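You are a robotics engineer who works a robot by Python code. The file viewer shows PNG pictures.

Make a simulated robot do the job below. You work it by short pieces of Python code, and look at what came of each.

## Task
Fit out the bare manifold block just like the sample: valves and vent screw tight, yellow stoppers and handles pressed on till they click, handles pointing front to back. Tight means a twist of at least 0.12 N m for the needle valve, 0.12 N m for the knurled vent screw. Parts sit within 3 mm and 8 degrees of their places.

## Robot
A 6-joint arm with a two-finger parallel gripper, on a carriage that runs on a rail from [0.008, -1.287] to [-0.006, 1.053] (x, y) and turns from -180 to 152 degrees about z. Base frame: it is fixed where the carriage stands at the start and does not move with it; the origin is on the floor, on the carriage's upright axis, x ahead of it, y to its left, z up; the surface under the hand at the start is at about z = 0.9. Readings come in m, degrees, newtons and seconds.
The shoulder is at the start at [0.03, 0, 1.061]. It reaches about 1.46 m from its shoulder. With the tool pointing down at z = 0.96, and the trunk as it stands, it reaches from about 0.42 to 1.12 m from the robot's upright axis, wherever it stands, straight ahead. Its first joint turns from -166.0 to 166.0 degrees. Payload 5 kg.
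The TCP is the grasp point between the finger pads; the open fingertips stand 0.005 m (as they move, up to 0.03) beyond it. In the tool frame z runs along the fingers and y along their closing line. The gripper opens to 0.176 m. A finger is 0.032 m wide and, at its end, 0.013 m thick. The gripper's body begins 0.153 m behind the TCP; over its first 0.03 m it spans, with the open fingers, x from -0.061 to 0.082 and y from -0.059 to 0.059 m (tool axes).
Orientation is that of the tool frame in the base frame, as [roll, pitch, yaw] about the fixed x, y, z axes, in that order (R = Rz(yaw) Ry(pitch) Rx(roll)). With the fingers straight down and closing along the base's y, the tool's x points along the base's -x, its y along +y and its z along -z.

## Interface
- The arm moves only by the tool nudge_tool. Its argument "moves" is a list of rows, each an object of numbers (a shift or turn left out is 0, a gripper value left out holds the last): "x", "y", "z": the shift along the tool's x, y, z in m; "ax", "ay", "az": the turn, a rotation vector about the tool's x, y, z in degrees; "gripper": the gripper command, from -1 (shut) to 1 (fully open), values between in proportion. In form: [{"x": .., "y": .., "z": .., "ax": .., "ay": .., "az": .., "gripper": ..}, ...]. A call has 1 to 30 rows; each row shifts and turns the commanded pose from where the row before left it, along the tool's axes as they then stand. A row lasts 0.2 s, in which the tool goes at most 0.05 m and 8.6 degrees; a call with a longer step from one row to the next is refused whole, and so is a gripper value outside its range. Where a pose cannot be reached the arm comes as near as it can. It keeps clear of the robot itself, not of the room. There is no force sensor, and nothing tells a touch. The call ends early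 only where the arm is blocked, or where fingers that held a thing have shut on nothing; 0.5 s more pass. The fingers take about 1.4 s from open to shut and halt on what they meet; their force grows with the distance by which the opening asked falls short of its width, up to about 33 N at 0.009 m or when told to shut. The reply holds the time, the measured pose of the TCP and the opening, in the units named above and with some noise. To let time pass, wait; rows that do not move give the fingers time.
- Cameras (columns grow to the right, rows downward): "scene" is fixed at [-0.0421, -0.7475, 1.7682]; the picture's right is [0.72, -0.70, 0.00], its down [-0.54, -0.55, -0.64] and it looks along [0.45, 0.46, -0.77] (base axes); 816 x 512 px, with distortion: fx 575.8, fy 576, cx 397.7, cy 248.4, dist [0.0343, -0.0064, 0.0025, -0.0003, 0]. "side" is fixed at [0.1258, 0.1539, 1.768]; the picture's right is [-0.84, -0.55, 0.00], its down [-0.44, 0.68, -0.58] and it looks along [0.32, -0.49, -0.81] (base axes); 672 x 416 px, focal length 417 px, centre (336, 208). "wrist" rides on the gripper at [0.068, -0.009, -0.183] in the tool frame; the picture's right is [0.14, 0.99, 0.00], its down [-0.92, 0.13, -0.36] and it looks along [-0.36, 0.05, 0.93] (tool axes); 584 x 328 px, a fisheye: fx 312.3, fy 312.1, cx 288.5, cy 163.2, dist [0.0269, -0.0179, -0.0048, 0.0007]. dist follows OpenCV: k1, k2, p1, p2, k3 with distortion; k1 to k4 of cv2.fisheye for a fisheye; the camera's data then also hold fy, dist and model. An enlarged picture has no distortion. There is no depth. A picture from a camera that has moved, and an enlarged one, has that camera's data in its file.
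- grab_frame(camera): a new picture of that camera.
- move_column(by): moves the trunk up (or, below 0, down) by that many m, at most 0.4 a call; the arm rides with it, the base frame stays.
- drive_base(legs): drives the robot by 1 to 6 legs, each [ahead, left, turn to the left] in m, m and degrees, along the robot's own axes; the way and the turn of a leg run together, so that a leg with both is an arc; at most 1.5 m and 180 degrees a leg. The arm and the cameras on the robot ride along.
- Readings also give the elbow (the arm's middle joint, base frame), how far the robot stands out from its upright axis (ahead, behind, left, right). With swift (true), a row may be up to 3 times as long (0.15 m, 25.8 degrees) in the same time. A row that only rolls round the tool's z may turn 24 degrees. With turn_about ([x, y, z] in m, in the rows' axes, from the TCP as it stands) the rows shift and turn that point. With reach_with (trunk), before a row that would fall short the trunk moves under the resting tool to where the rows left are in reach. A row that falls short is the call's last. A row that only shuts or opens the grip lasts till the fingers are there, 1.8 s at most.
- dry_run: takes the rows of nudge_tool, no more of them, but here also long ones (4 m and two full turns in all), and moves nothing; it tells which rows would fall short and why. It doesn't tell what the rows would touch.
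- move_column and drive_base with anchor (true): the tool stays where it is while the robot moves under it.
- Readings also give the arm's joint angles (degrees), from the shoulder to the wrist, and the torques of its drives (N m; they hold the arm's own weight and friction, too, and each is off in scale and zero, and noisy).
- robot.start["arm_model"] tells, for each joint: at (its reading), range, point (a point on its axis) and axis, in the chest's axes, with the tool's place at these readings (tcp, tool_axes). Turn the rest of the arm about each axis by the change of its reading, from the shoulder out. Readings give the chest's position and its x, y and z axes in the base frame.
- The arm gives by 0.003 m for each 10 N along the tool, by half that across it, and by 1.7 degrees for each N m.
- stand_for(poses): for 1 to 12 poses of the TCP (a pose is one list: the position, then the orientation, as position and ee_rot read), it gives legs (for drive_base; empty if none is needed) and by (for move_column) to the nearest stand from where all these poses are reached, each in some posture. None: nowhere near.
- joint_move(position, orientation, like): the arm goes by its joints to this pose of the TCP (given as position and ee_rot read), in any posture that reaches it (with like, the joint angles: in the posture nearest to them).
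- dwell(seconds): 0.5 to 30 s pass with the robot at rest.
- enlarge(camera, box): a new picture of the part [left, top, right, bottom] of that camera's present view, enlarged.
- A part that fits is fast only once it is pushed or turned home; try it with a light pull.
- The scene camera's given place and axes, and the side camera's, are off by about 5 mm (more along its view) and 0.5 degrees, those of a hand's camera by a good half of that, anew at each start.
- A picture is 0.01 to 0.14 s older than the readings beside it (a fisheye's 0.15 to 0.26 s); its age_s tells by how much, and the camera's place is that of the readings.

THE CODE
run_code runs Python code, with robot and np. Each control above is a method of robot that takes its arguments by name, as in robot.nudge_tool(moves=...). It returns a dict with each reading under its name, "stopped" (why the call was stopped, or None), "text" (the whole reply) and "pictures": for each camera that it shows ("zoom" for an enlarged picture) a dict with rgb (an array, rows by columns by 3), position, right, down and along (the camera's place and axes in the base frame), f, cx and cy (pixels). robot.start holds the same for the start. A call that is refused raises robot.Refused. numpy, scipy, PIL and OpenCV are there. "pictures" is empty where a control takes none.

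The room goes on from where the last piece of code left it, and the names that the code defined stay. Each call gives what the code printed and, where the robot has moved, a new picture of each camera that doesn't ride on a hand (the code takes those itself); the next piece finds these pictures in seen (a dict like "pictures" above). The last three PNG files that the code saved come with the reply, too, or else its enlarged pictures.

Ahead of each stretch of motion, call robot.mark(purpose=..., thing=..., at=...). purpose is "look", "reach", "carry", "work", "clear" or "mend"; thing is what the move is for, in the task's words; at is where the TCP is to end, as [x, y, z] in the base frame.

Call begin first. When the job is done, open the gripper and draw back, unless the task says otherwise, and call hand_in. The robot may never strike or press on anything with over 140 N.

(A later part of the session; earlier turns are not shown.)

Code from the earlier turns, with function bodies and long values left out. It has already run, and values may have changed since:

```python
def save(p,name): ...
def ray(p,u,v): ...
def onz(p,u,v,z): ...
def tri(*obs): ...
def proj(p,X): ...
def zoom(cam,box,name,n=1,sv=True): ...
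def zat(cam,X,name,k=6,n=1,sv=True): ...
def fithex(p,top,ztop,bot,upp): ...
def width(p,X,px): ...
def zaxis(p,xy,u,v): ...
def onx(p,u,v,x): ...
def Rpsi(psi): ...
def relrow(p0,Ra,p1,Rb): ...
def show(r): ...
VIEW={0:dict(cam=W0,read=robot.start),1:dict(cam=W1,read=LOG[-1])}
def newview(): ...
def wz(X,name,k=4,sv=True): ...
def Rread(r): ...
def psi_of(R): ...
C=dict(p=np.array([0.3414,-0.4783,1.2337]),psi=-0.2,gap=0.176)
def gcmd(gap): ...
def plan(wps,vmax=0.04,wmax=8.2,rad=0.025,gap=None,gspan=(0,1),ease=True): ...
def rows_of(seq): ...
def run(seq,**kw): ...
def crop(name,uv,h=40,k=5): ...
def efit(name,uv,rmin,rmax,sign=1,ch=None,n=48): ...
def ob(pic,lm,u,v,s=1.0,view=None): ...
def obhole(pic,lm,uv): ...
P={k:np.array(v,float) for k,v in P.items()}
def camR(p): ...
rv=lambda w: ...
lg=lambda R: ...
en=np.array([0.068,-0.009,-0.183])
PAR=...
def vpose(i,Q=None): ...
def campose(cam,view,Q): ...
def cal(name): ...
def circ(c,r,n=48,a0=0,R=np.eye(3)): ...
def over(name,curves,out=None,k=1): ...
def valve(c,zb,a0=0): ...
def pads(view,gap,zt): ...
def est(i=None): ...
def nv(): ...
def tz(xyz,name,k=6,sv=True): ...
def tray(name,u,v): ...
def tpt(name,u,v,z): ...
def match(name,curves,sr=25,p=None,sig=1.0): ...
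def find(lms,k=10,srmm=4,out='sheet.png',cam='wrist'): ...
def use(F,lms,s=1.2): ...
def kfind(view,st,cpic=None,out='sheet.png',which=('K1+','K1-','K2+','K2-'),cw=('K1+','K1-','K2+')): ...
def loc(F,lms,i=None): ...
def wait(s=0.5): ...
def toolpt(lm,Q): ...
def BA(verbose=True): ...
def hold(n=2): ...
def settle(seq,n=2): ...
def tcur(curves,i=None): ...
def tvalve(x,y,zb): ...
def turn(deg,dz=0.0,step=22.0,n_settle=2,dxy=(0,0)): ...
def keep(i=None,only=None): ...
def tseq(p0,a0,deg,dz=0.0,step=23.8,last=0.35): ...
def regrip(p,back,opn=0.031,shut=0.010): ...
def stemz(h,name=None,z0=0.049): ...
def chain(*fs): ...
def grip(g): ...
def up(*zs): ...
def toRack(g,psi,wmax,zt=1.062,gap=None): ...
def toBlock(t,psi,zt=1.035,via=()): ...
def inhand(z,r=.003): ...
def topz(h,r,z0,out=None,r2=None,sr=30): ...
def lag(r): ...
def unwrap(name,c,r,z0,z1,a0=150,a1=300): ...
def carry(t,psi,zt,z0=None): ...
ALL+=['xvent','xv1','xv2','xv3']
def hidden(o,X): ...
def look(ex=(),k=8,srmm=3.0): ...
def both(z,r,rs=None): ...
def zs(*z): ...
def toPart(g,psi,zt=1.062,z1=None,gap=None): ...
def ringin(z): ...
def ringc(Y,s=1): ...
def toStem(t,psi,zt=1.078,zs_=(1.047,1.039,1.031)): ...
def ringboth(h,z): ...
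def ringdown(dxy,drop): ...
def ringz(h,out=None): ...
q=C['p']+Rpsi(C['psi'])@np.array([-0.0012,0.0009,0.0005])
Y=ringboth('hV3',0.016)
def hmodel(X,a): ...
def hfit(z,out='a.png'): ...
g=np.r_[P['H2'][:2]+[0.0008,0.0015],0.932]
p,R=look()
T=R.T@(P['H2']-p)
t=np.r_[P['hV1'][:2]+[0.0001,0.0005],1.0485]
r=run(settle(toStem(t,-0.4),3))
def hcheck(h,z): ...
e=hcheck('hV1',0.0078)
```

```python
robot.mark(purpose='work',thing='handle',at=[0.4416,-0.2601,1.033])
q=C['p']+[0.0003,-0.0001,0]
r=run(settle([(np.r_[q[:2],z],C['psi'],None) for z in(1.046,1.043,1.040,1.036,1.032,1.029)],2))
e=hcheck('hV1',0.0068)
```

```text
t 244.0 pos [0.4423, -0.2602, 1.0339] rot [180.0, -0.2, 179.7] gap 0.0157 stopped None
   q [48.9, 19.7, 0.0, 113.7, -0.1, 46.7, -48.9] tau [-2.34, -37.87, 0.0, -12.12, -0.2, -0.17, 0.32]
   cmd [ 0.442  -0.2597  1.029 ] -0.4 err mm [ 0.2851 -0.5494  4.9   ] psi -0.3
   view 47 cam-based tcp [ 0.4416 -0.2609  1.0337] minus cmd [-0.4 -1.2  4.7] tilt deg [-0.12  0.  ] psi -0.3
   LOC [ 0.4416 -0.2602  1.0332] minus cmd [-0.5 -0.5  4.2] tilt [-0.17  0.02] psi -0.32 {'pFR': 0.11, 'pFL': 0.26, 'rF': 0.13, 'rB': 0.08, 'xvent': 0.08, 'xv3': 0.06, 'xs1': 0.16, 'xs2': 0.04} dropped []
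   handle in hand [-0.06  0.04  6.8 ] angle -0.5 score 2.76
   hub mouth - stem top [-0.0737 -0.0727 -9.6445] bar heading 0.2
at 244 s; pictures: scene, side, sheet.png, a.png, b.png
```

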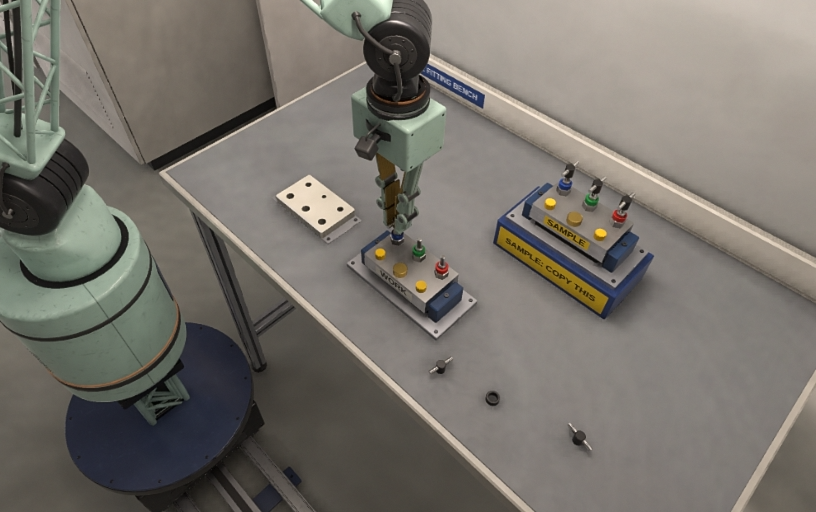

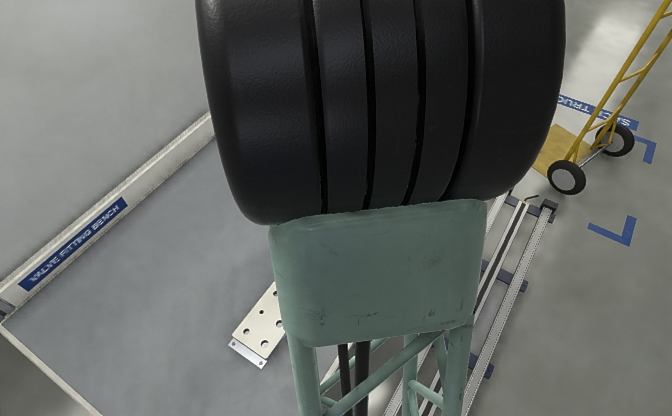

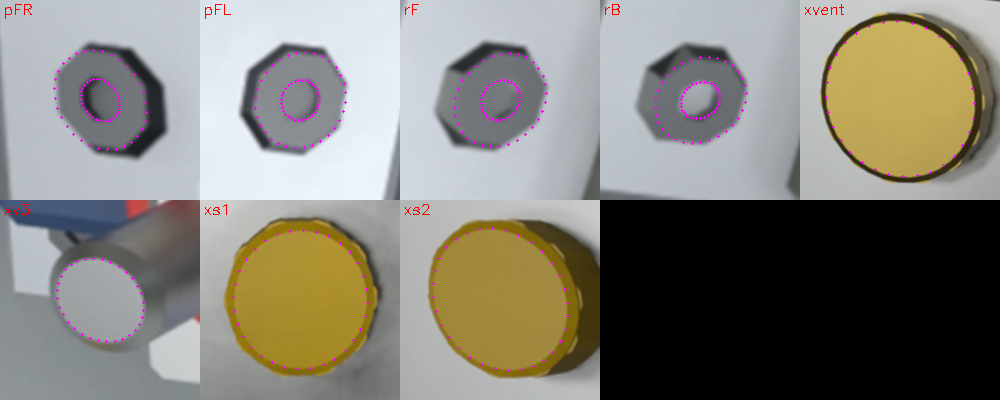

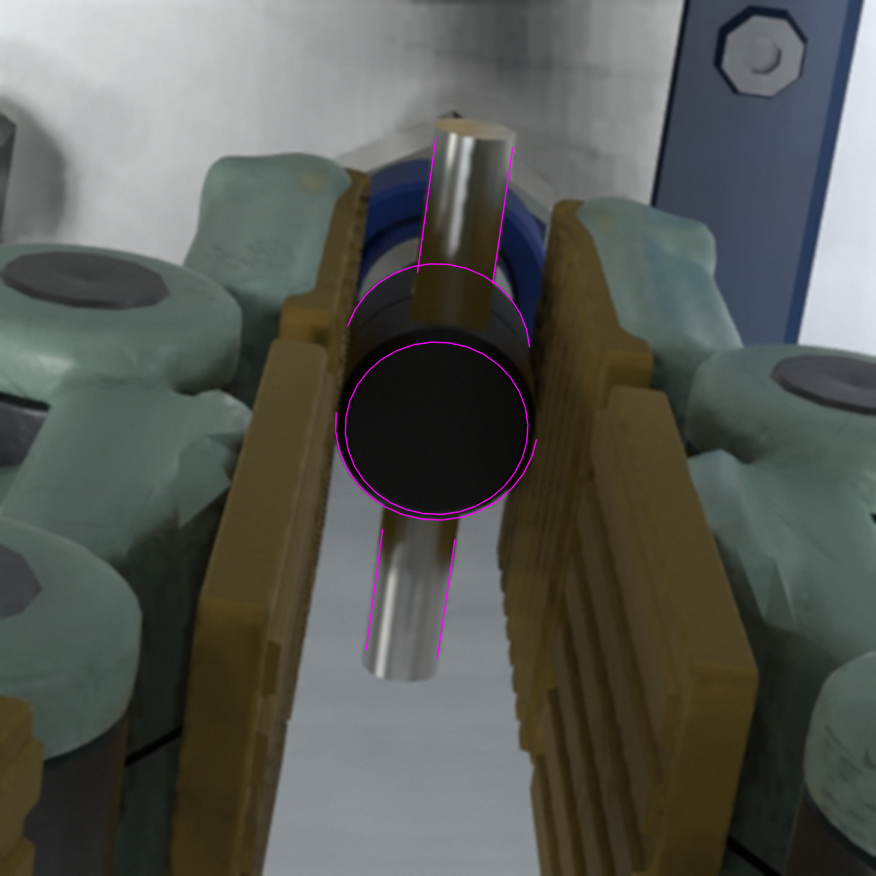

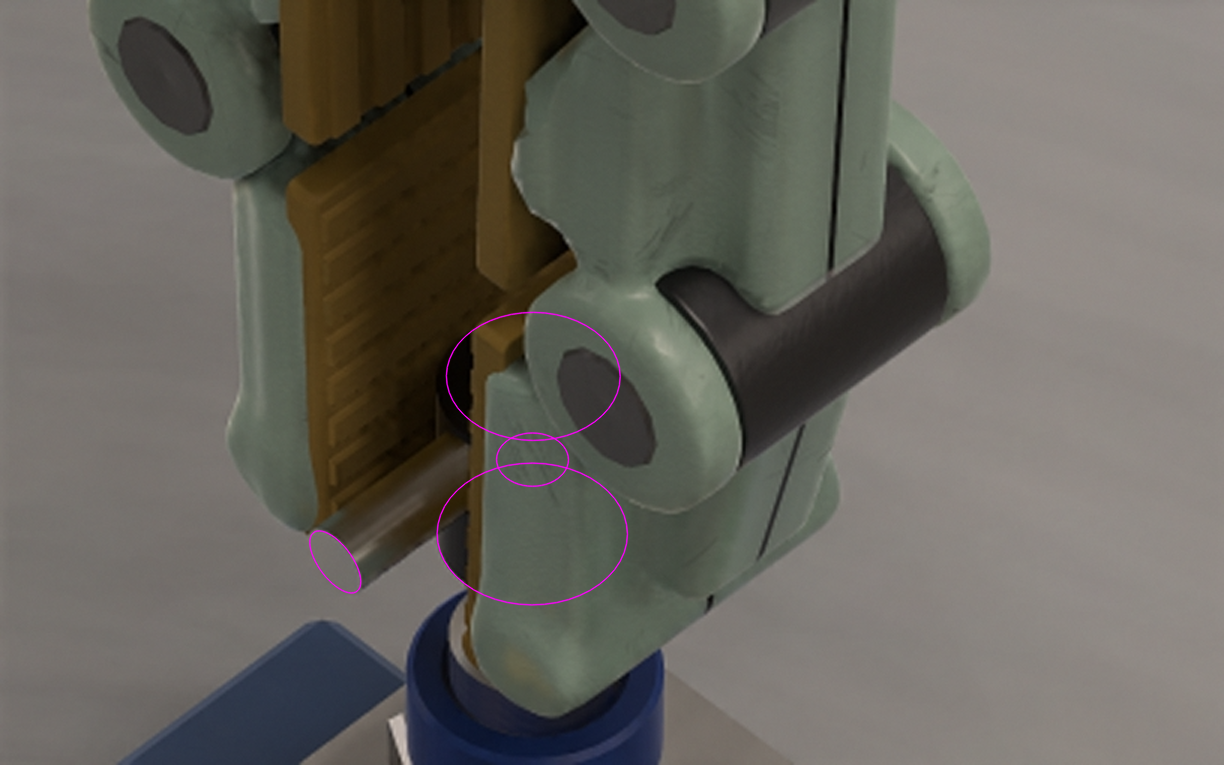

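```python
r=run(settle(zs(1.027,1.027,1.032,1.0353),2))
e=hcheck('hV1',0.0068)
```

```text
t 245.3 pos [0.4423, -0.2603, 1.034] rot [180.0, -0.3, 179.7] gap 0.0157 stopped None
   q [48.9, 19.7, 0.0, 113.7, -0.1, 46.7, -48.8] tau [-2.38, -45.97, 3.17, -16.16, -0.2, 0.03, 0.48]
   cmd [ 0.442  -0.2597  1.0353] -0.4 err mm [ 0.2851 -0.6494 -1.3   ] psi -0.3
   view 48 cam-based tcp [ 0.4416 -0.2608  1.0338] minus cmd [-0.4 -1.2 -1.5] tilt deg [-0.14 -0.01] psi -0.33
   LOC [ 0.4416 -0.2602  1.0333] minus cmd [-0.5 -0.5 -2. ] tilt [-0.22  0.04] psi -0.33 {'pFR': 0.11, 'pFL': 0.29, 'rF': 0.19, 'rB': 0.1, 'xvent': 0.06, 'xv3': 0.07, 'xs1': 0.13, 'xs2': 0.04} dropped []
   handle in hand [-0.06  0.02  6.8 ] angle -0.5 score 2.73
   hub mouth - stem top [-0.1056 -0.0653 -9.58  ] bar heading 0.2
at 245 s; pictures: scene, side, sheet.png, a.png, b.png
```

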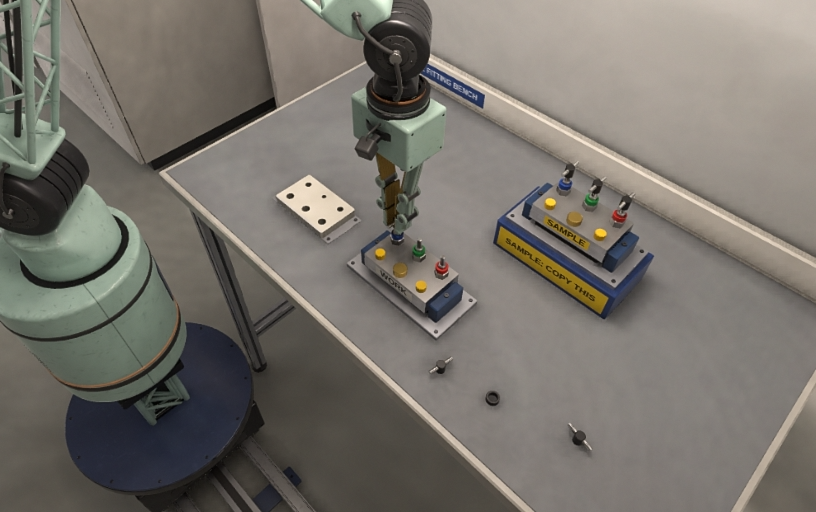

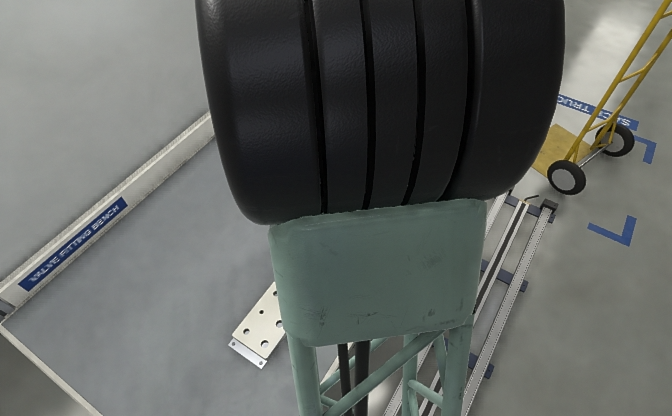

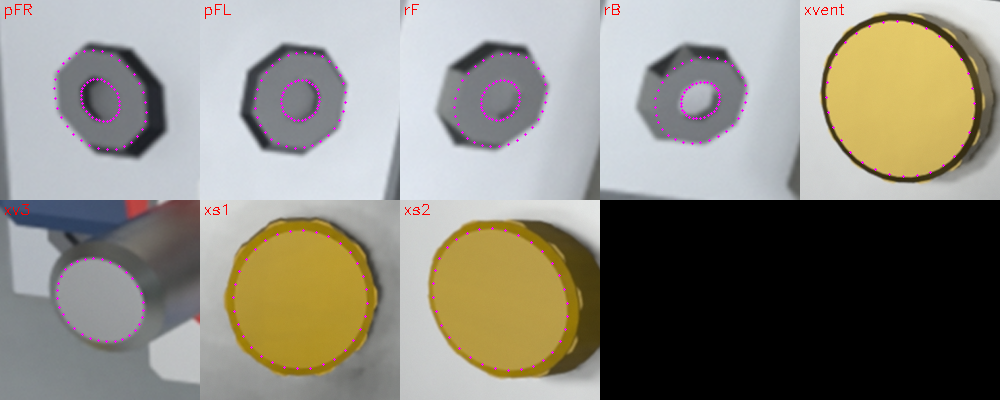

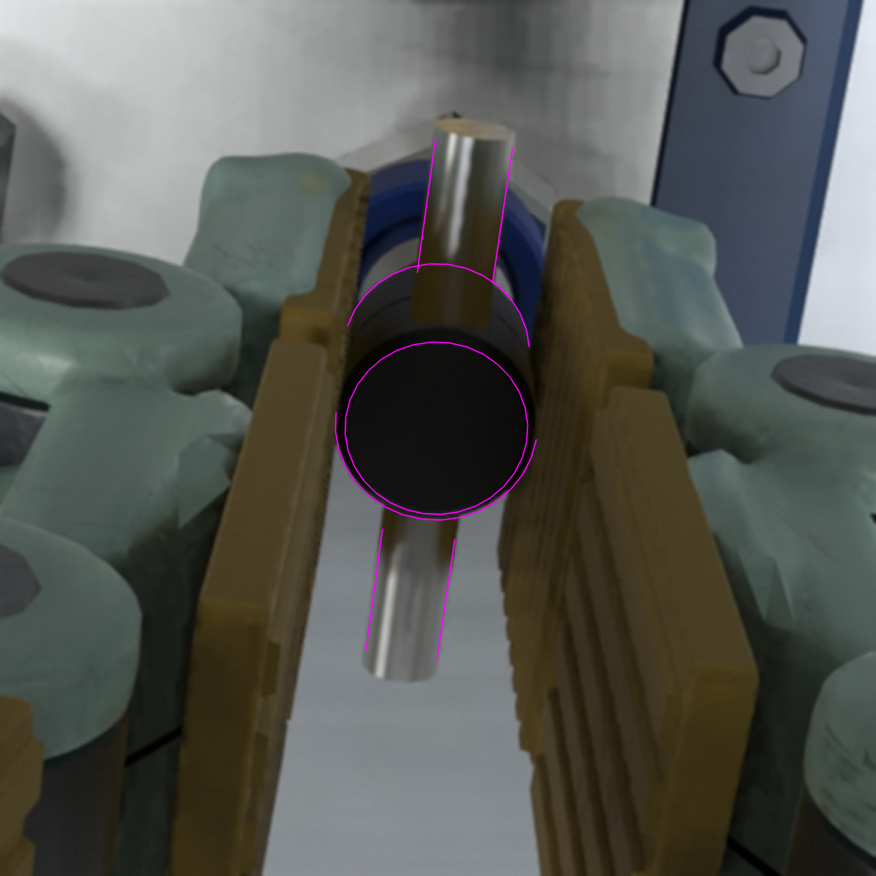

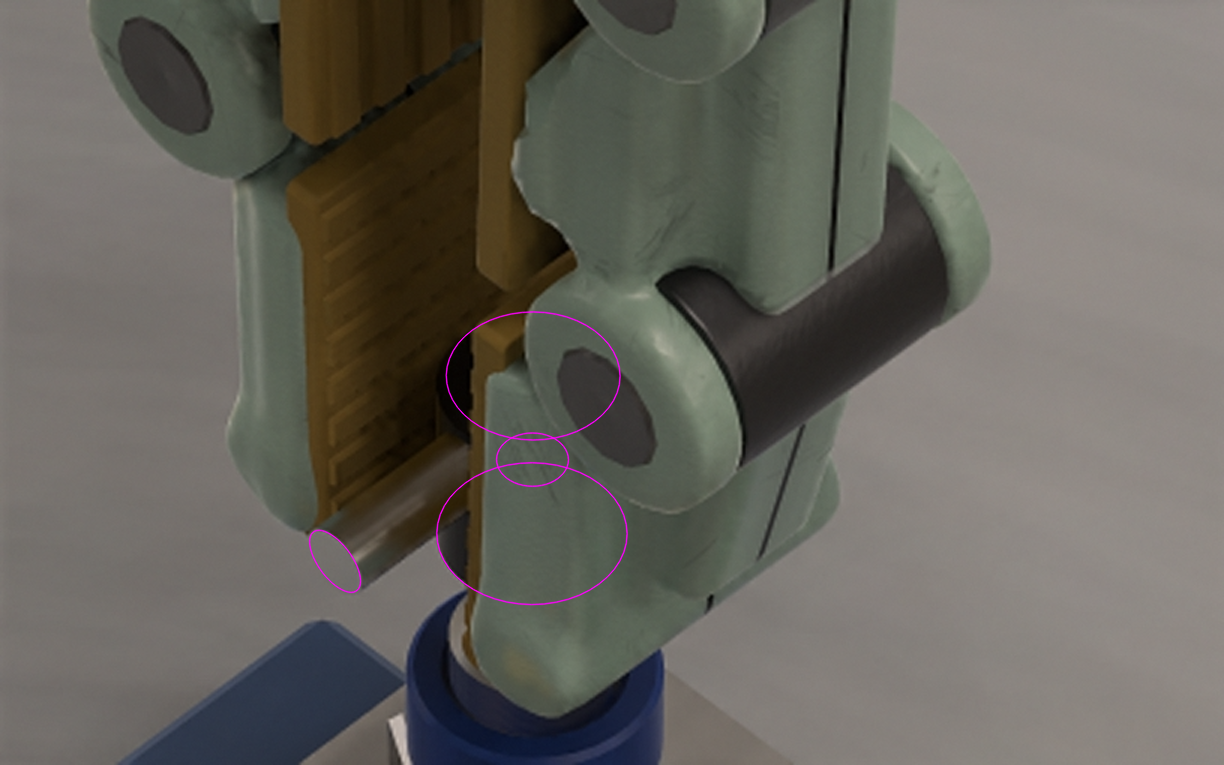

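```python
robot.mark(purpose='clear',thing='handle',at=[0.442,-0.26,1.08])
r=run(grip(0.030))
g=np.r_[P['H3'][:2]+[0.0010,0.0015],0.9325]
robot.mark(purpose='reach',thing='handle',at=g.tolist())
s=settle(toPart(g,78.6,zt=1.082,z1=1.02)); print(robot.dry_run(moves=rows_of(s))['text'])
r=run(s)
ALL.remove('H3')
p,R=look(); T=R.T@(P['H3']-p); print('top in tool',T)
X,a=hfit(T[2]); topz('hV1',.0072,.06,'b.png');
```

```text
t 246.1 pos [0.4414, -0.2603, 1.0352] rot [180.0, -0.3, 179.7] gap 0.0303 stopped None
   q [48.9, 19.6, 0.0, 113.7, -0.1, 46.9, -48.8] tau [-1.66, -44.74, 0.85, -16.19, -0.22, 0.29, 0.87]
   cmd [ 0.442  -0.2597  1.0353] -0.4 err mm [-0.6149 -0.6494 -0.1   ] psi -0.3
every row is in reach
t 250.6 pos [0.3942, -0.6963, 0.9333] rot [179.9, 0.2, -101.4] gap 0.0303 stopped None
   q [68.0, 52.3, 0.0, 62.5, 0.0, 65.4, -146.8] tau [-1.34, -77.46, -0.03, -19.64, -0.01, 0.29, 0.42]
   cmd [ 0.3946 -0.6955  0.9325] 78.6 err mm [-0.4102 -0.8235  0.8   ] psi 78.6
   view 49 cam-based tcp [ 0.3944 -0.6963  0.9342] minus cmd [-0.2 -0.8  1.7] tilt deg [-0.04  0.11] psi 78.58
   LOC [ 0.3943 -0.6963  0.9339] minus cmd [-0.3 -0.8  1.4] tilt [-0.05  0.15] psi 78.59 {} dropped []
top in tool [0.0009 0.0006 0.0103]
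   handle in hand [-0.82  0.53 10.27] angle 2.0 score 3.58
   top rel. hole mm [ 0.09 -0.09 60.49] score 3.34
at 251 s; pictures: scene, side, a.png, b.png
```

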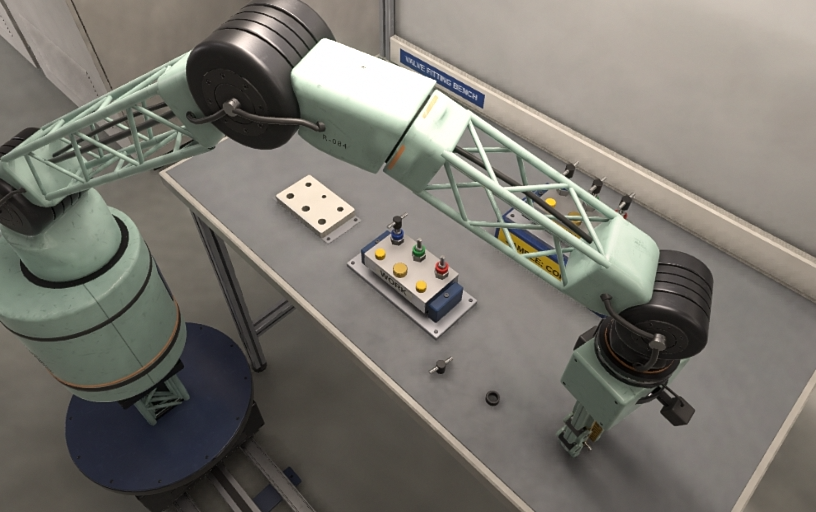

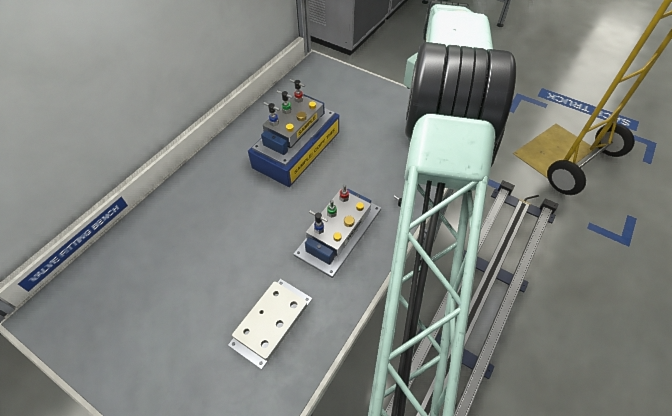

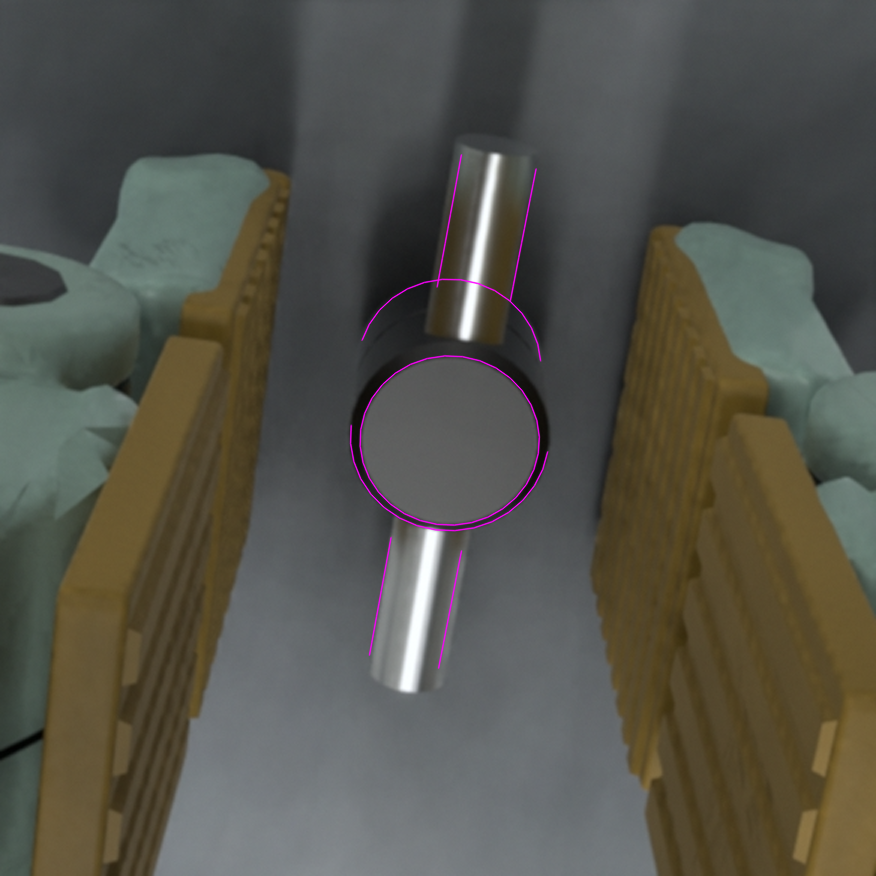

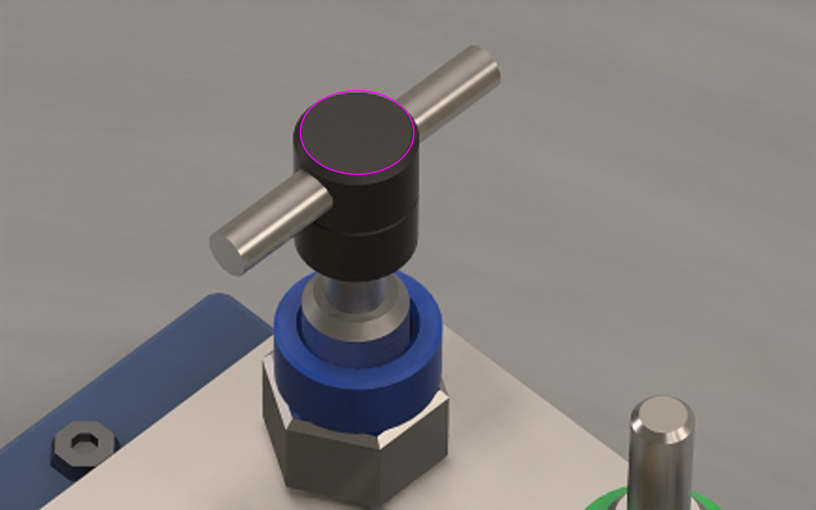

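```python
def hmodel(X,a):
    u=np.array([np.cos(np.radians(a)),np.sin(np.radians(a)),0]); o=en+PAR['E'][:3]; c=np.array(X)+[0,0,.005]
    n=np.cross(u,c-o); n/=np.linalg.norm(n); cur=[circ(X,.0071,32),circ(np.array(X)+[0,0,.0008],.008,32)[8:25],circ(np.array(X)+[0,0,.0195],.008,32,-80)[:15]]
    for s in(1,-1):
        for e in(1,-1): cur.append(c+n*.0032*s+np.linspace(.011,.022,10)[:,None]*u*e)
    return cur
def hcheck(h,z):
    p,R=look(); X,a=hfit(z); o=en+PAR['E'][:3]
    zat('scene',P[h]+[0,0,.058],'c_st',k=14,sv=False); q=cal('c_st'); u=R@np.array([np.cos(np.radians(a)),np.sin(np.radians(a)),0])
    Ry=np.array([np.cross([0,0,1],u),[0,0,1],u]).T
    def bar(X):
        c=p+R@(X+[0,0,.005]); n=np.cross(u,c-q['position']); n/=np.linalg.norm(n)
        return [circ(c+u*.023,.0031,24,R=Ry)]+[c+n*.0032*s+np.linspace(.012,.022,10)[:,None]*u for s in(1,-1)]
    d,s,UV=match('c_st',bar(X),sr=16,sig=1.3,p=q); along=lambda zz:o+(X-o)*(zz-o[2])/(X[2]-o[2])
    J=(proj(q,bar(along(z+.001))[0]).mean(0)-proj(q,bar(X)[0]).mean(0)); dz=J@d/(J@J); X=along(z+dz*1e-3); print('   scene says dz',round(dz,2),'rest px',np.round(d-J*dz,1),'in hand',np.round(X*1e3,2))
    over('c_st',bar(X)+[circ(p+R@X,.0072),circ(p+R@(X+[0,0,.0195]),.008),circ(P[h]+[0,0,.0501],.003)],'b.png')
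    e=p+R@(X+[0,0,.02])-P[h]-[0,0,.0501]; print('   hub mouth - stem top',e*1e3,'bar heading',round(psi_of(R)-a,1)); return e
r=run(grip(0.0)); assert 0.013<r['finger_gap']<0.018
t=np.r_[P['hV2'][:2]+[0.0001,0.0005],1.050]
robot.mark(purpose='carry',thing='handle',at=[float(t[0]),float(t[1]),1.036])
r=run(settle(toStem(t,0.8,zt=1.082,zs_=(1.05,)),3))
ALL.remove('xv2')
e=hcheck('hV2',0.0088)
```

```text
t 251.4 pos [0.3942, -0.6964, 0.933] rot [179.9, 0.2, -101.4] gap 0.0161 stopped None
   q [68.0, 52.3, 0.0, 62.5, 0.0, 65.4, -146.8] tau [-1.49, -78.66, -0.29, -19.89, -0.14, -0.12, 0.7]
   cmd [ 0.3946 -0.6955  0.9325] 78.6 err mm [-0.4102 -0.9235  0.5   ] psi 78.6
t 255.5 pos [0.4406, -0.3133, 1.0502] rot [179.8, 0.1, -179.3] gap 0.0161 stopped None
   q [52.0, 21.6, 0.0, 107.8, 0.1, 50.6, -53.1] tau [-2.61, -49.85, 1.12, -17.37, -0.01, 0.42, 0.48]
   cmd [ 0.442  -0.3136  1.05  ] 0.8 err mm [-1.4043  0.3204  0.2   ] psi 0.7
   view 50 cam-based tcp [ 0.44   -0.3126  1.0509] minus cmd [-2.   1.   0.9] tilt deg [0.05 0.16] psi 0.86
   LOC [ 0.4403 -0.3128  1.0504] minus cmd [-1.7  0.8  0.4] tilt [0.03 0.12] psi 0.76 {'bR': 0.05, 'pFR': 0.08, 'pFL': 0.18, 'rF': 0.09, 'rB': 0.07, 'xvent': 0.07, 'xs1': 0.18, 'xs2': 0.03} dropped []
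   handle in hand [-0.04  0.04  8.8 ] angle 1.0 score 3.03
   scene says dz -0.19 rest px [ 0.4 -0.2] in hand [0.02 0.03 8.61]
   hub mouth - stem top [-1.6261  1.3875  5.7744] bar heading -0.2
at 256 s; pictures: scene, side, sheet.png, a.png, b.png
```

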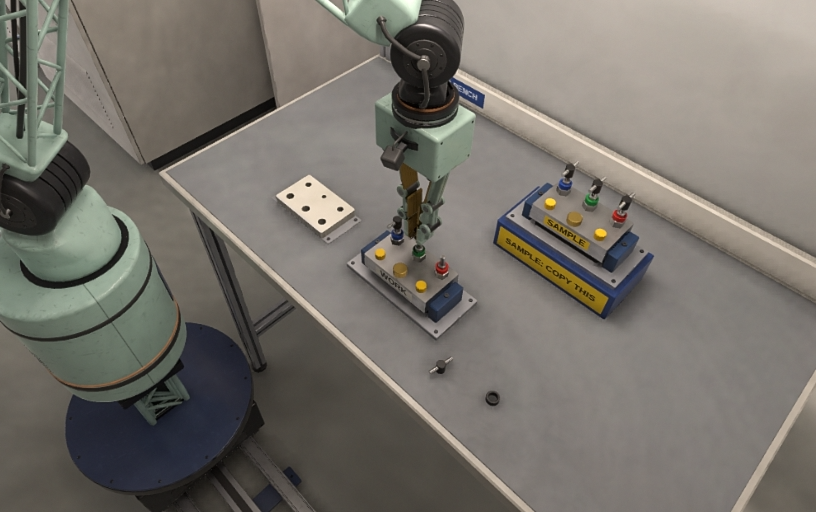

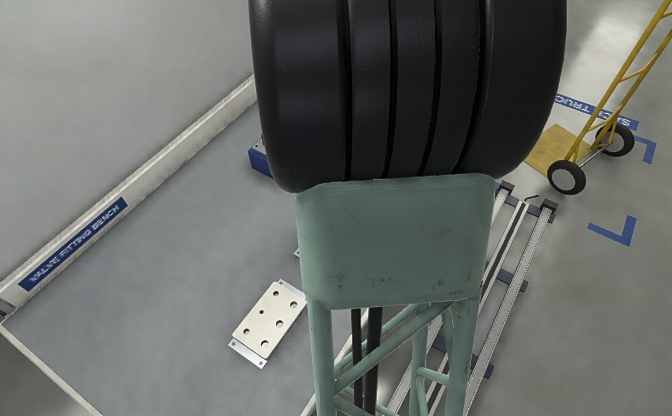

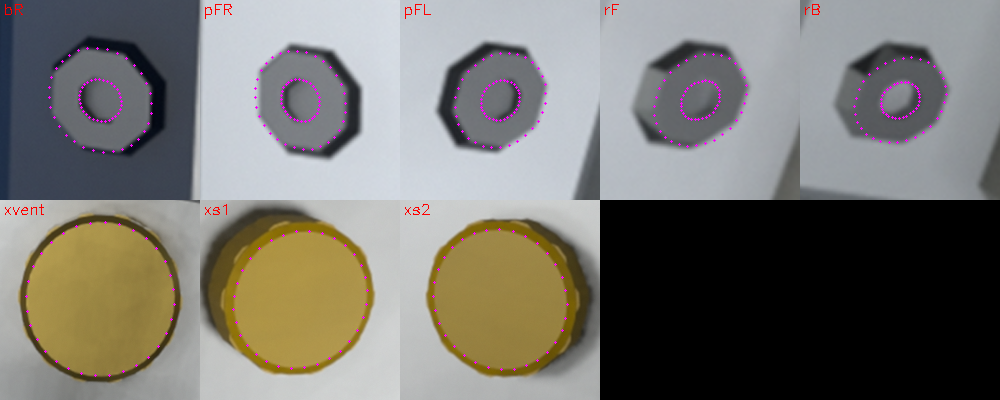

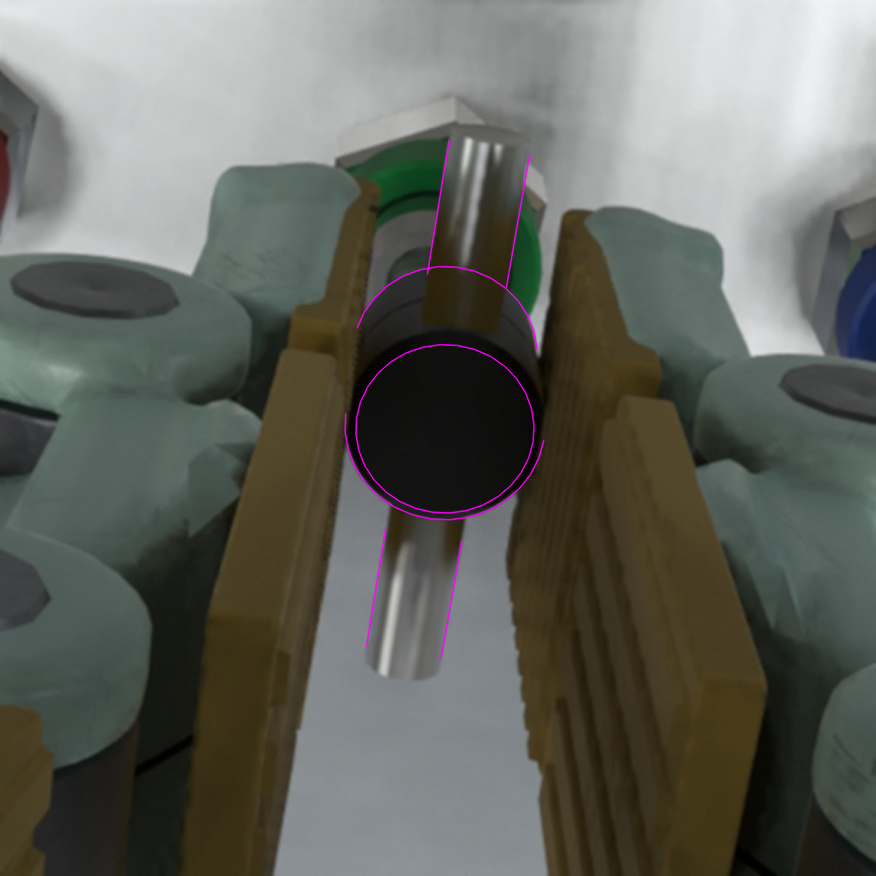

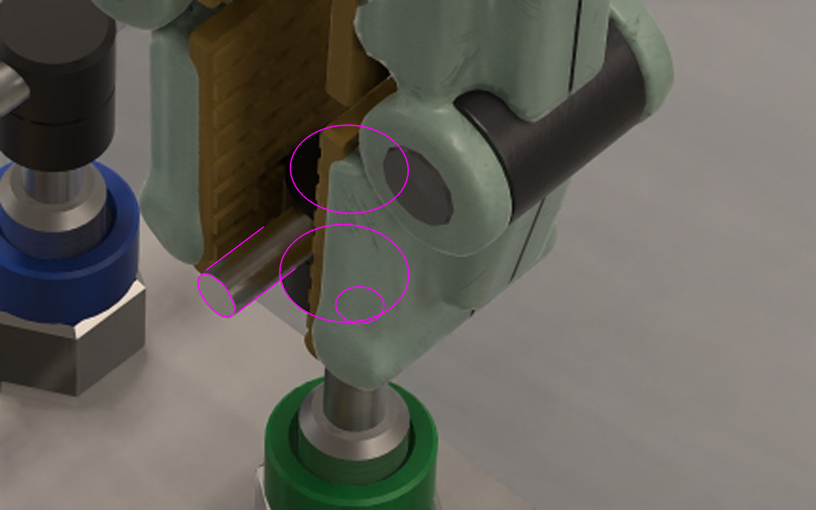

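```python
def press(h,e,z):
    robot.mark(purpose='work',thing='handle',at=[float(P[h][0]),float(P[h][1]),1.034])
    q=C['p']-np.r_[e[:2],0]; seat=q[2]-e[2]-0.0096
    zz=[q[2]-0.0012]+list(np.linspace(q[2]-0.004,seat-0.0058,5))
    r=run(settle([(np.r_[q[:2],a],C['psi'],None) for a in zz],2)); e=hcheck(h,z)
    if e[2]<-0.009:
        p,_=vpose(max(VIEW)); r=run(settle(zs(p[2]-0.002,p[2]+0.0019),2)); e=hcheck(h,z)
    return e
r=run(settle([(C['p']+[0.0014,-0.0012,-0.0035],1.1,None)],2))
e=hcheck('hV2',0.0086)
if np.hypot(*e[:2])<0.001: e=press('hV2',e,0.0086)
```

```text
t 256.2 pos [0.4418, -0.3145, 1.0458] rot [179.8, 0.1, -179.3] gap 0.0161 stopped None
   q [52.0, 22.0, 0.0, 107.7, 0.1, 50.3, -53.1] tau [-3.07, -49.83, -0.34, -16.38, -0.21, 0.27, 0.44]
   cmd [ 0.4434 -0.3148  1.0465] 1.1 err mm [-1.6043  0.3204 -0.7   ] psi 0.7
   view 51 cam-based tcp [ 0.4412 -0.3156  1.0481] minus cmd [-2.2 -0.7  1.6] tilt deg [-0.02  0.01] psi 0.79
   LOC [ 0.4419 -0.3143  1.047 ] minus cmd [-1.5  0.5  0.5] tilt [-0.01  0.14] psi 0.77 {'bR': 0.02, 'pFR': 0.16, 'pFL': 0.17, 'rF': 0.22, 'rB': 0.16, 'xvent': 0.06, 'xs1': 0.13, 'xs2': 0.02} dropped []
   handle in hand [ 0.09 -0.03  8.6 ] angle 1.0 score 2.8
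   scene says dz 0.8 rest px [ 2.3 -1. ] in hand [-0.18  0.01  9.4 ]
   hub mouth - stem top [ 0.1296 -0.0808  1.5031] bar heading -0.2
t 257.9 pos [0.4431, -0.3152, 1.0361] rot [179.8, 0.0, -179.3] gap 0.0161 stopped None
   q [52.0, 22.7, 0.0, 108.3, 0.0, 49.2, -53.1] tau [-1.38, -41.51, 2.97, -14.29, 0.13, -1.33, 0.75]
   cmd [ 0.4433 -0.3147  1.0296] 1.1 err mm [-0.1747 -0.4604  6.5031] psi 0.7
   view 52 cam-based tcp [ 0.4414 -0.3148  1.0359] minus cmd [-1.8 -0.   6.4] tilt deg [-0.17  0.16] psi 0.87
   LOC [ 0.4419 -0.3142  1.0351] minus cmd [-1.3  0.5  5.5] tilt [-0.08  0.1 ] psi 0.77 {'bR': 0.06, 'pFR': 0.07, 'pFL': 0.26, 'rF': 0.11, 'rB': 0.08, 'xvent': 0.06, 'xs1': 0.15, 'xs2': 0.06} dropped []
   handle in hand [ 0.11 -0.02  8.6 ] angle 1.0 score 2.85
   scene says dz 0.02 rest px [-0.2  0.1] in hand [ 0.1  -0.01  8.62]
   hub mouth - stem top [-0.1044 -0.0858 -9.5548] bar heading -0.2
t 258.8 pos [0.4431, -0.3152, 1.0361] rot [179.7, 0.0, -179.3] gap 0.0161 stopped None
   q [52.0, 22.6, 0.0, 108.3, 0.0, 49.2, -53.0] tau [-1.52, -51.57, 1.92, -18.61, 0.25, -0.82, 0.46]
   cmd [ 0.4433 -0.3147  1.037 ] 1.1 err mm [-0.1747 -0.4604 -0.9274] psi 0.7
   view 53 cam-based tcp [ 0.4414 -0.3148  1.036 ] minus cmd [-1.8 -0.  -1. ] tilt deg [-0.23  0.18] psi 0.89
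   LOC [ 0.4419 -0.3142  1.0352] minus cmd [-1.4  0.5 -1.9] tilt [-0.16  0.15] psi 0.81 {'bR': 0.05, 'pFR': 0.1, 'pFL': 0.24, 'rF': 0.08, 'rB': 0.02, 'xvent': 0.06, 'xs1': 0.17, 'xs2': 0.04} dropped []
   handle in hand [ 0.11 -0.    8.6 ] angle 1.0 score 2.76
   scene says dz 0.13 rest px [ 0.2 -0.1] in hand [0.07 0.01 8.73]
   hub mouth - stem top [-0.1527 -0.0395 -9.6207] bar heading -0.2
at 259 s; pictures: scene, side, sheet.png, a.png, b.png
```

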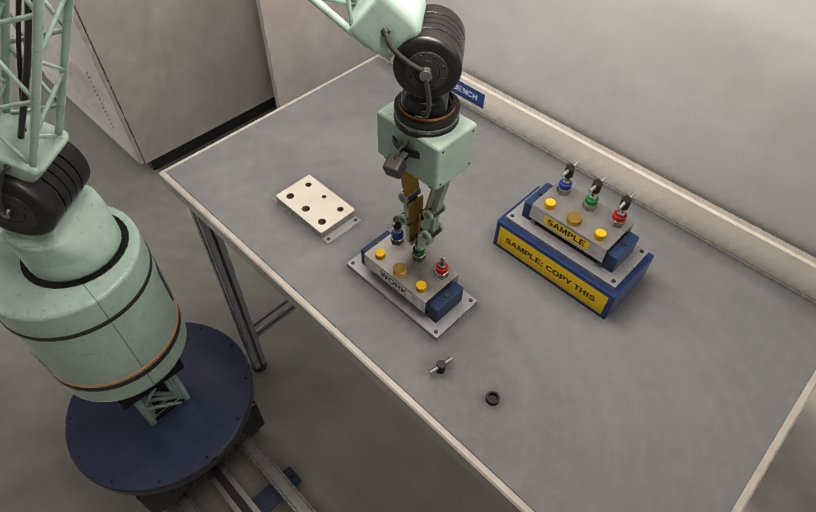

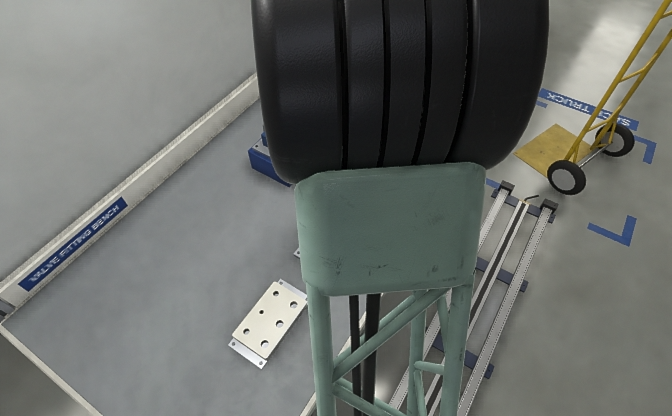

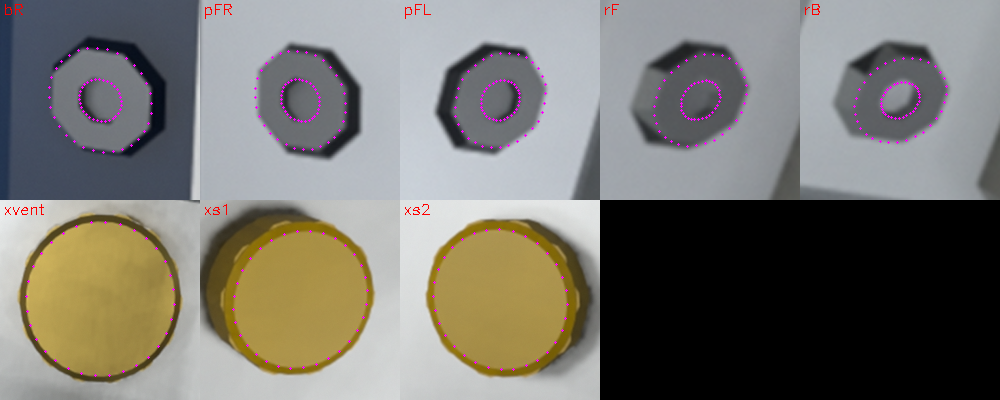

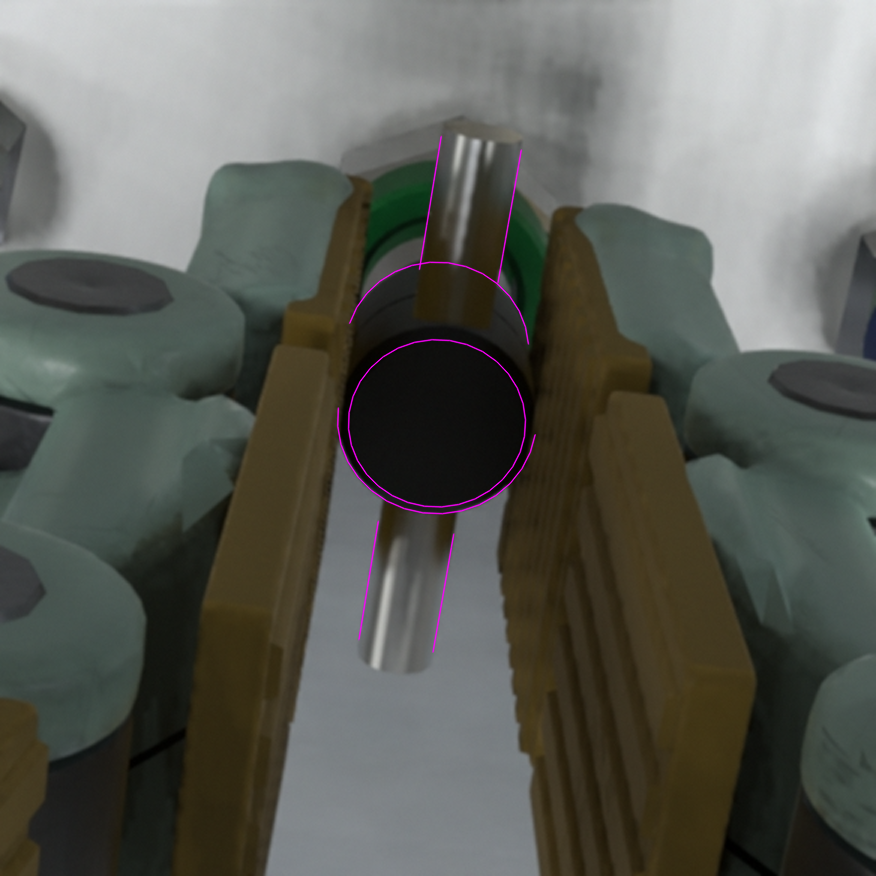

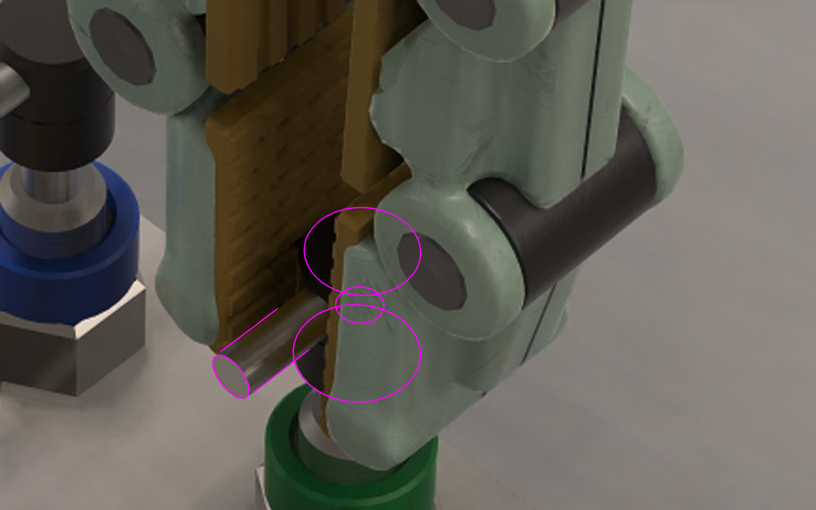

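```python
robot.mark(purpose='clear',thing='handle',at=[0.442,-0.314,1.08])
r=run(grip(0.028))
g=np.r_[P['H1'][:2]+[0.0010,0.0004],0.9325]
robot.mark(purpose='reach',thing='handle',at=g.tolist())
r=run(settle(toPart(g,-9.2,zt=1.086,z1=1.03)))
ALL.remove('H1')
p,R=look(); T=R.T@(P['H1']-p); print('top in tool',T)
X,a=hfit(T[2]);
```

```text
t 259.7 pos [0.4429, -0.3157, 1.0364] rot [179.9, 0.0, -179.2] gap 0.0277 stopped None
   q [51.9, 22.6, 0.0, 108.1, 0.0, 49.3, -53.0] tau [-2.26, -47.7, 2.24, -16.91, 0.05, -0.16, 0.49]
   cmd [ 0.4433 -0.3147  1.037 ] 1.1 err mm [-0.3747 -0.9604 -0.6274] psi 0.8
t 262.7 pos [0.3342, -0.4712, 0.9333] rot [180.0, 0.2, 170.5] gap 0.0277 stopped None
   q [66.0, 33.7, 0.0, 102.7, 0.2, 43.5, -57.0] tau [-1.13, -59.5, 1.3, -14.65, -0.18, 0.02, 0.46]
   cmd [ 0.3341 -0.471   0.9325] -9.2 err mm [ 0.1031 -0.233   0.8   ] psi -9.5
   view 54 cam-based tcp [ 0.3339 -0.4709  0.9325] minus cmd [-0.2  0.1 -0. ] tilt deg [0.2  0.07] psi -9.4
   LOC [ 0.3336 -0.4713  0.9326] minus cmd [-0.5 -0.3  0.1] tilt [0.2  0.02] psi -9.44 {'xvent': 0.01} dropped []
top in tool [ 0.0005 -0.0001  0.0089]
   handle in hand [0.24 0.55 8.93] angle 0.5 score 2.72
at 263 s; pictures: scene, side, sheet.png, a.png
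```

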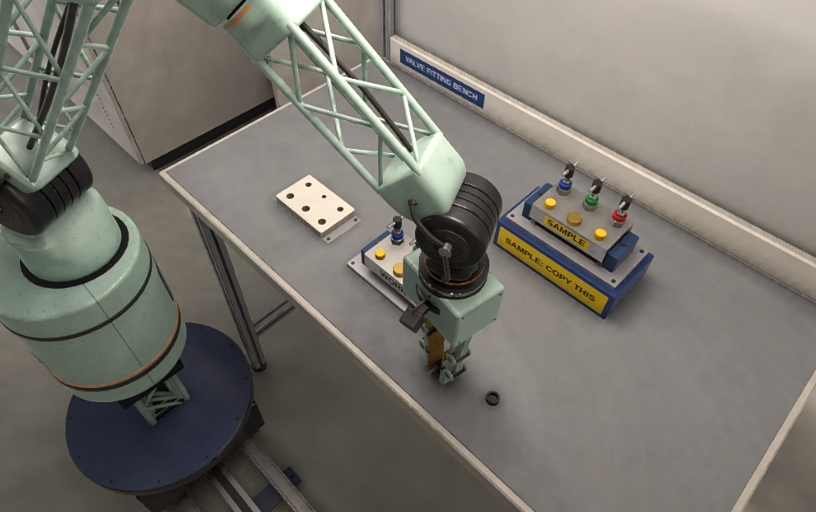

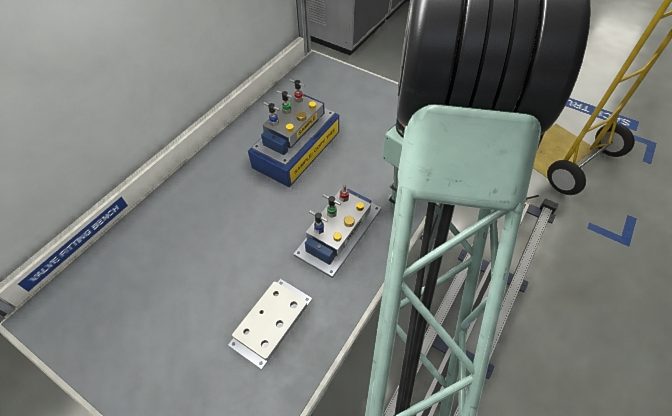

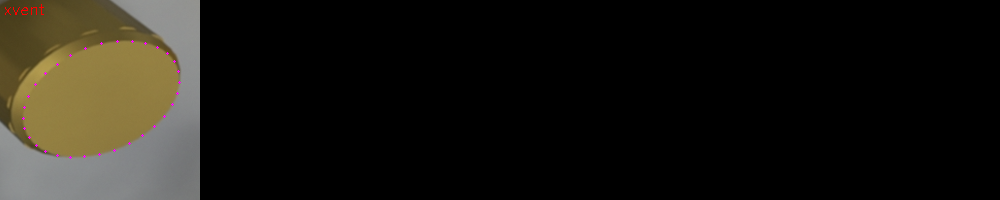

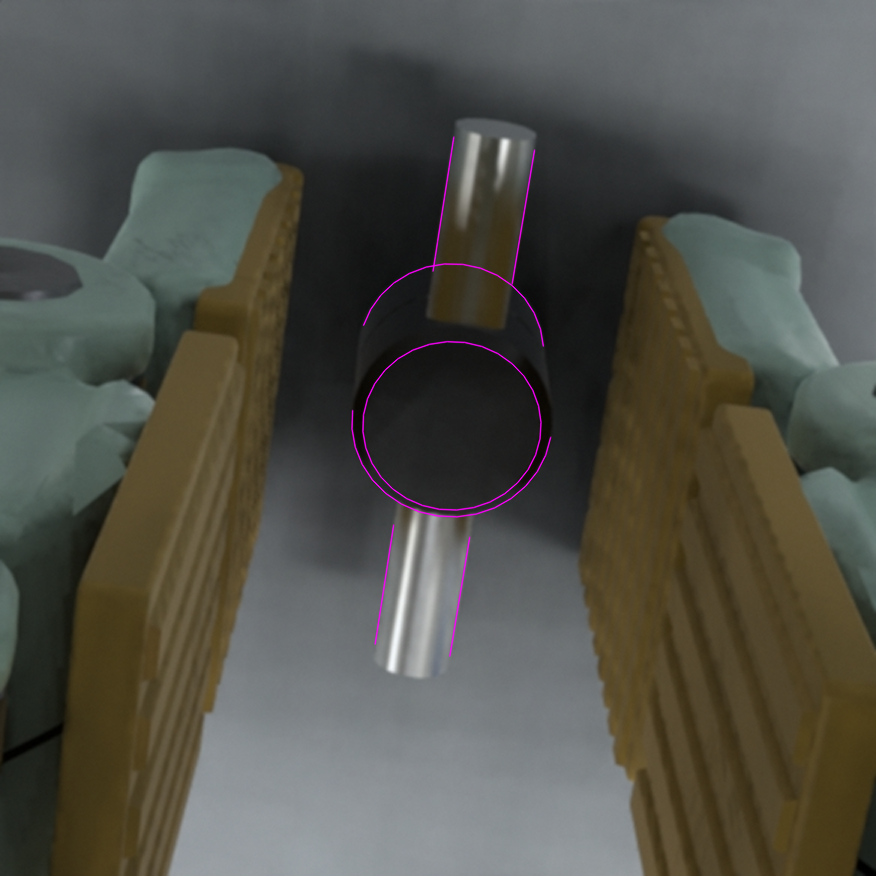

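```python
r=run(grip(0.0)); assert 0.013<r['finger_gap']<0.018
t=np.r_[P['hV3'][:2]+[0.0010,0.0002],1.0485]
robot.mark(purpose='carry',thing='handle',at=[float(t[0]),float(t[1]),1.036])
r=run(settle(toStem(t,1.0,zt=1.08,zs_=(1.049,)),3))
ALL.remove('xv3')
e=hcheck('hV3',0.0086)
if np.hypot(*e[:2])<0.0012 and e[2]>0.002: e=press('hV3',e,0.0086)
```

```text
t 263.5 pos [0.3342, -0.4713, 0.9332] rot [180.0, 0.2, 170.5] gap 0.0157 stopped None
   q [66.0, 33.7, 0.0, 102.7, 0.2, 43.5, -57.0] tau [-1.12, -58.57, 0.33, -14.91, -0.39, 0.18, 0.17]
   cmd [ 0.3341 -0.471   0.9325] -9.2 err mm [ 0.1031 -0.333   0.7   ] psi -9.5
t 266.4 pos [0.4405, -0.3688, 1.0484] rot [179.9, 0.2, -179.3] gap 0.0157 stopped None
   q [54.7, 25.1, 0.0, 102.1, 0.2, 52.9, -55.9] tau [-0.55, -51.24, 0.73, -16.14, 0.04, 0.0, 0.68]
   cmd [ 0.4432 -0.368   1.0485] 1.0 err mm [-2.7013 -0.782  -0.1   ] psi 0.7
   view 55 cam-based tcp [ 0.4401 -0.3673  1.048 ] minus cmd [-3.1  0.7 -0.5] tilt deg [0.08 0.27] psi 0.82
   LOC [ 0.4413 -0.368   1.0474] minus cmd [-1.9  0.  -1.1] tilt [0.1  0.12] psi 0.81 {'bR': 0.11, 'pFR': 0.17, 'pFL': 0.14, 'black': 0.04, 'xvent': 0.1, 'xs1': 0.11, 'xs2': 0.02} dropped []
   handle in hand [ 0.55 -0.03  8.6 ] angle 0.5 score 2.99
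   scene says dz -0.14 rest px [ 0.8 -0.3] in hand [ 0.6  -0.04  8.46]
   hub mouth - stem top [-1.4309  0.2133  2.8468] bar heading 0.3
at 266 s; pictures: scene, side, sheet.png, a.png, b.png
```

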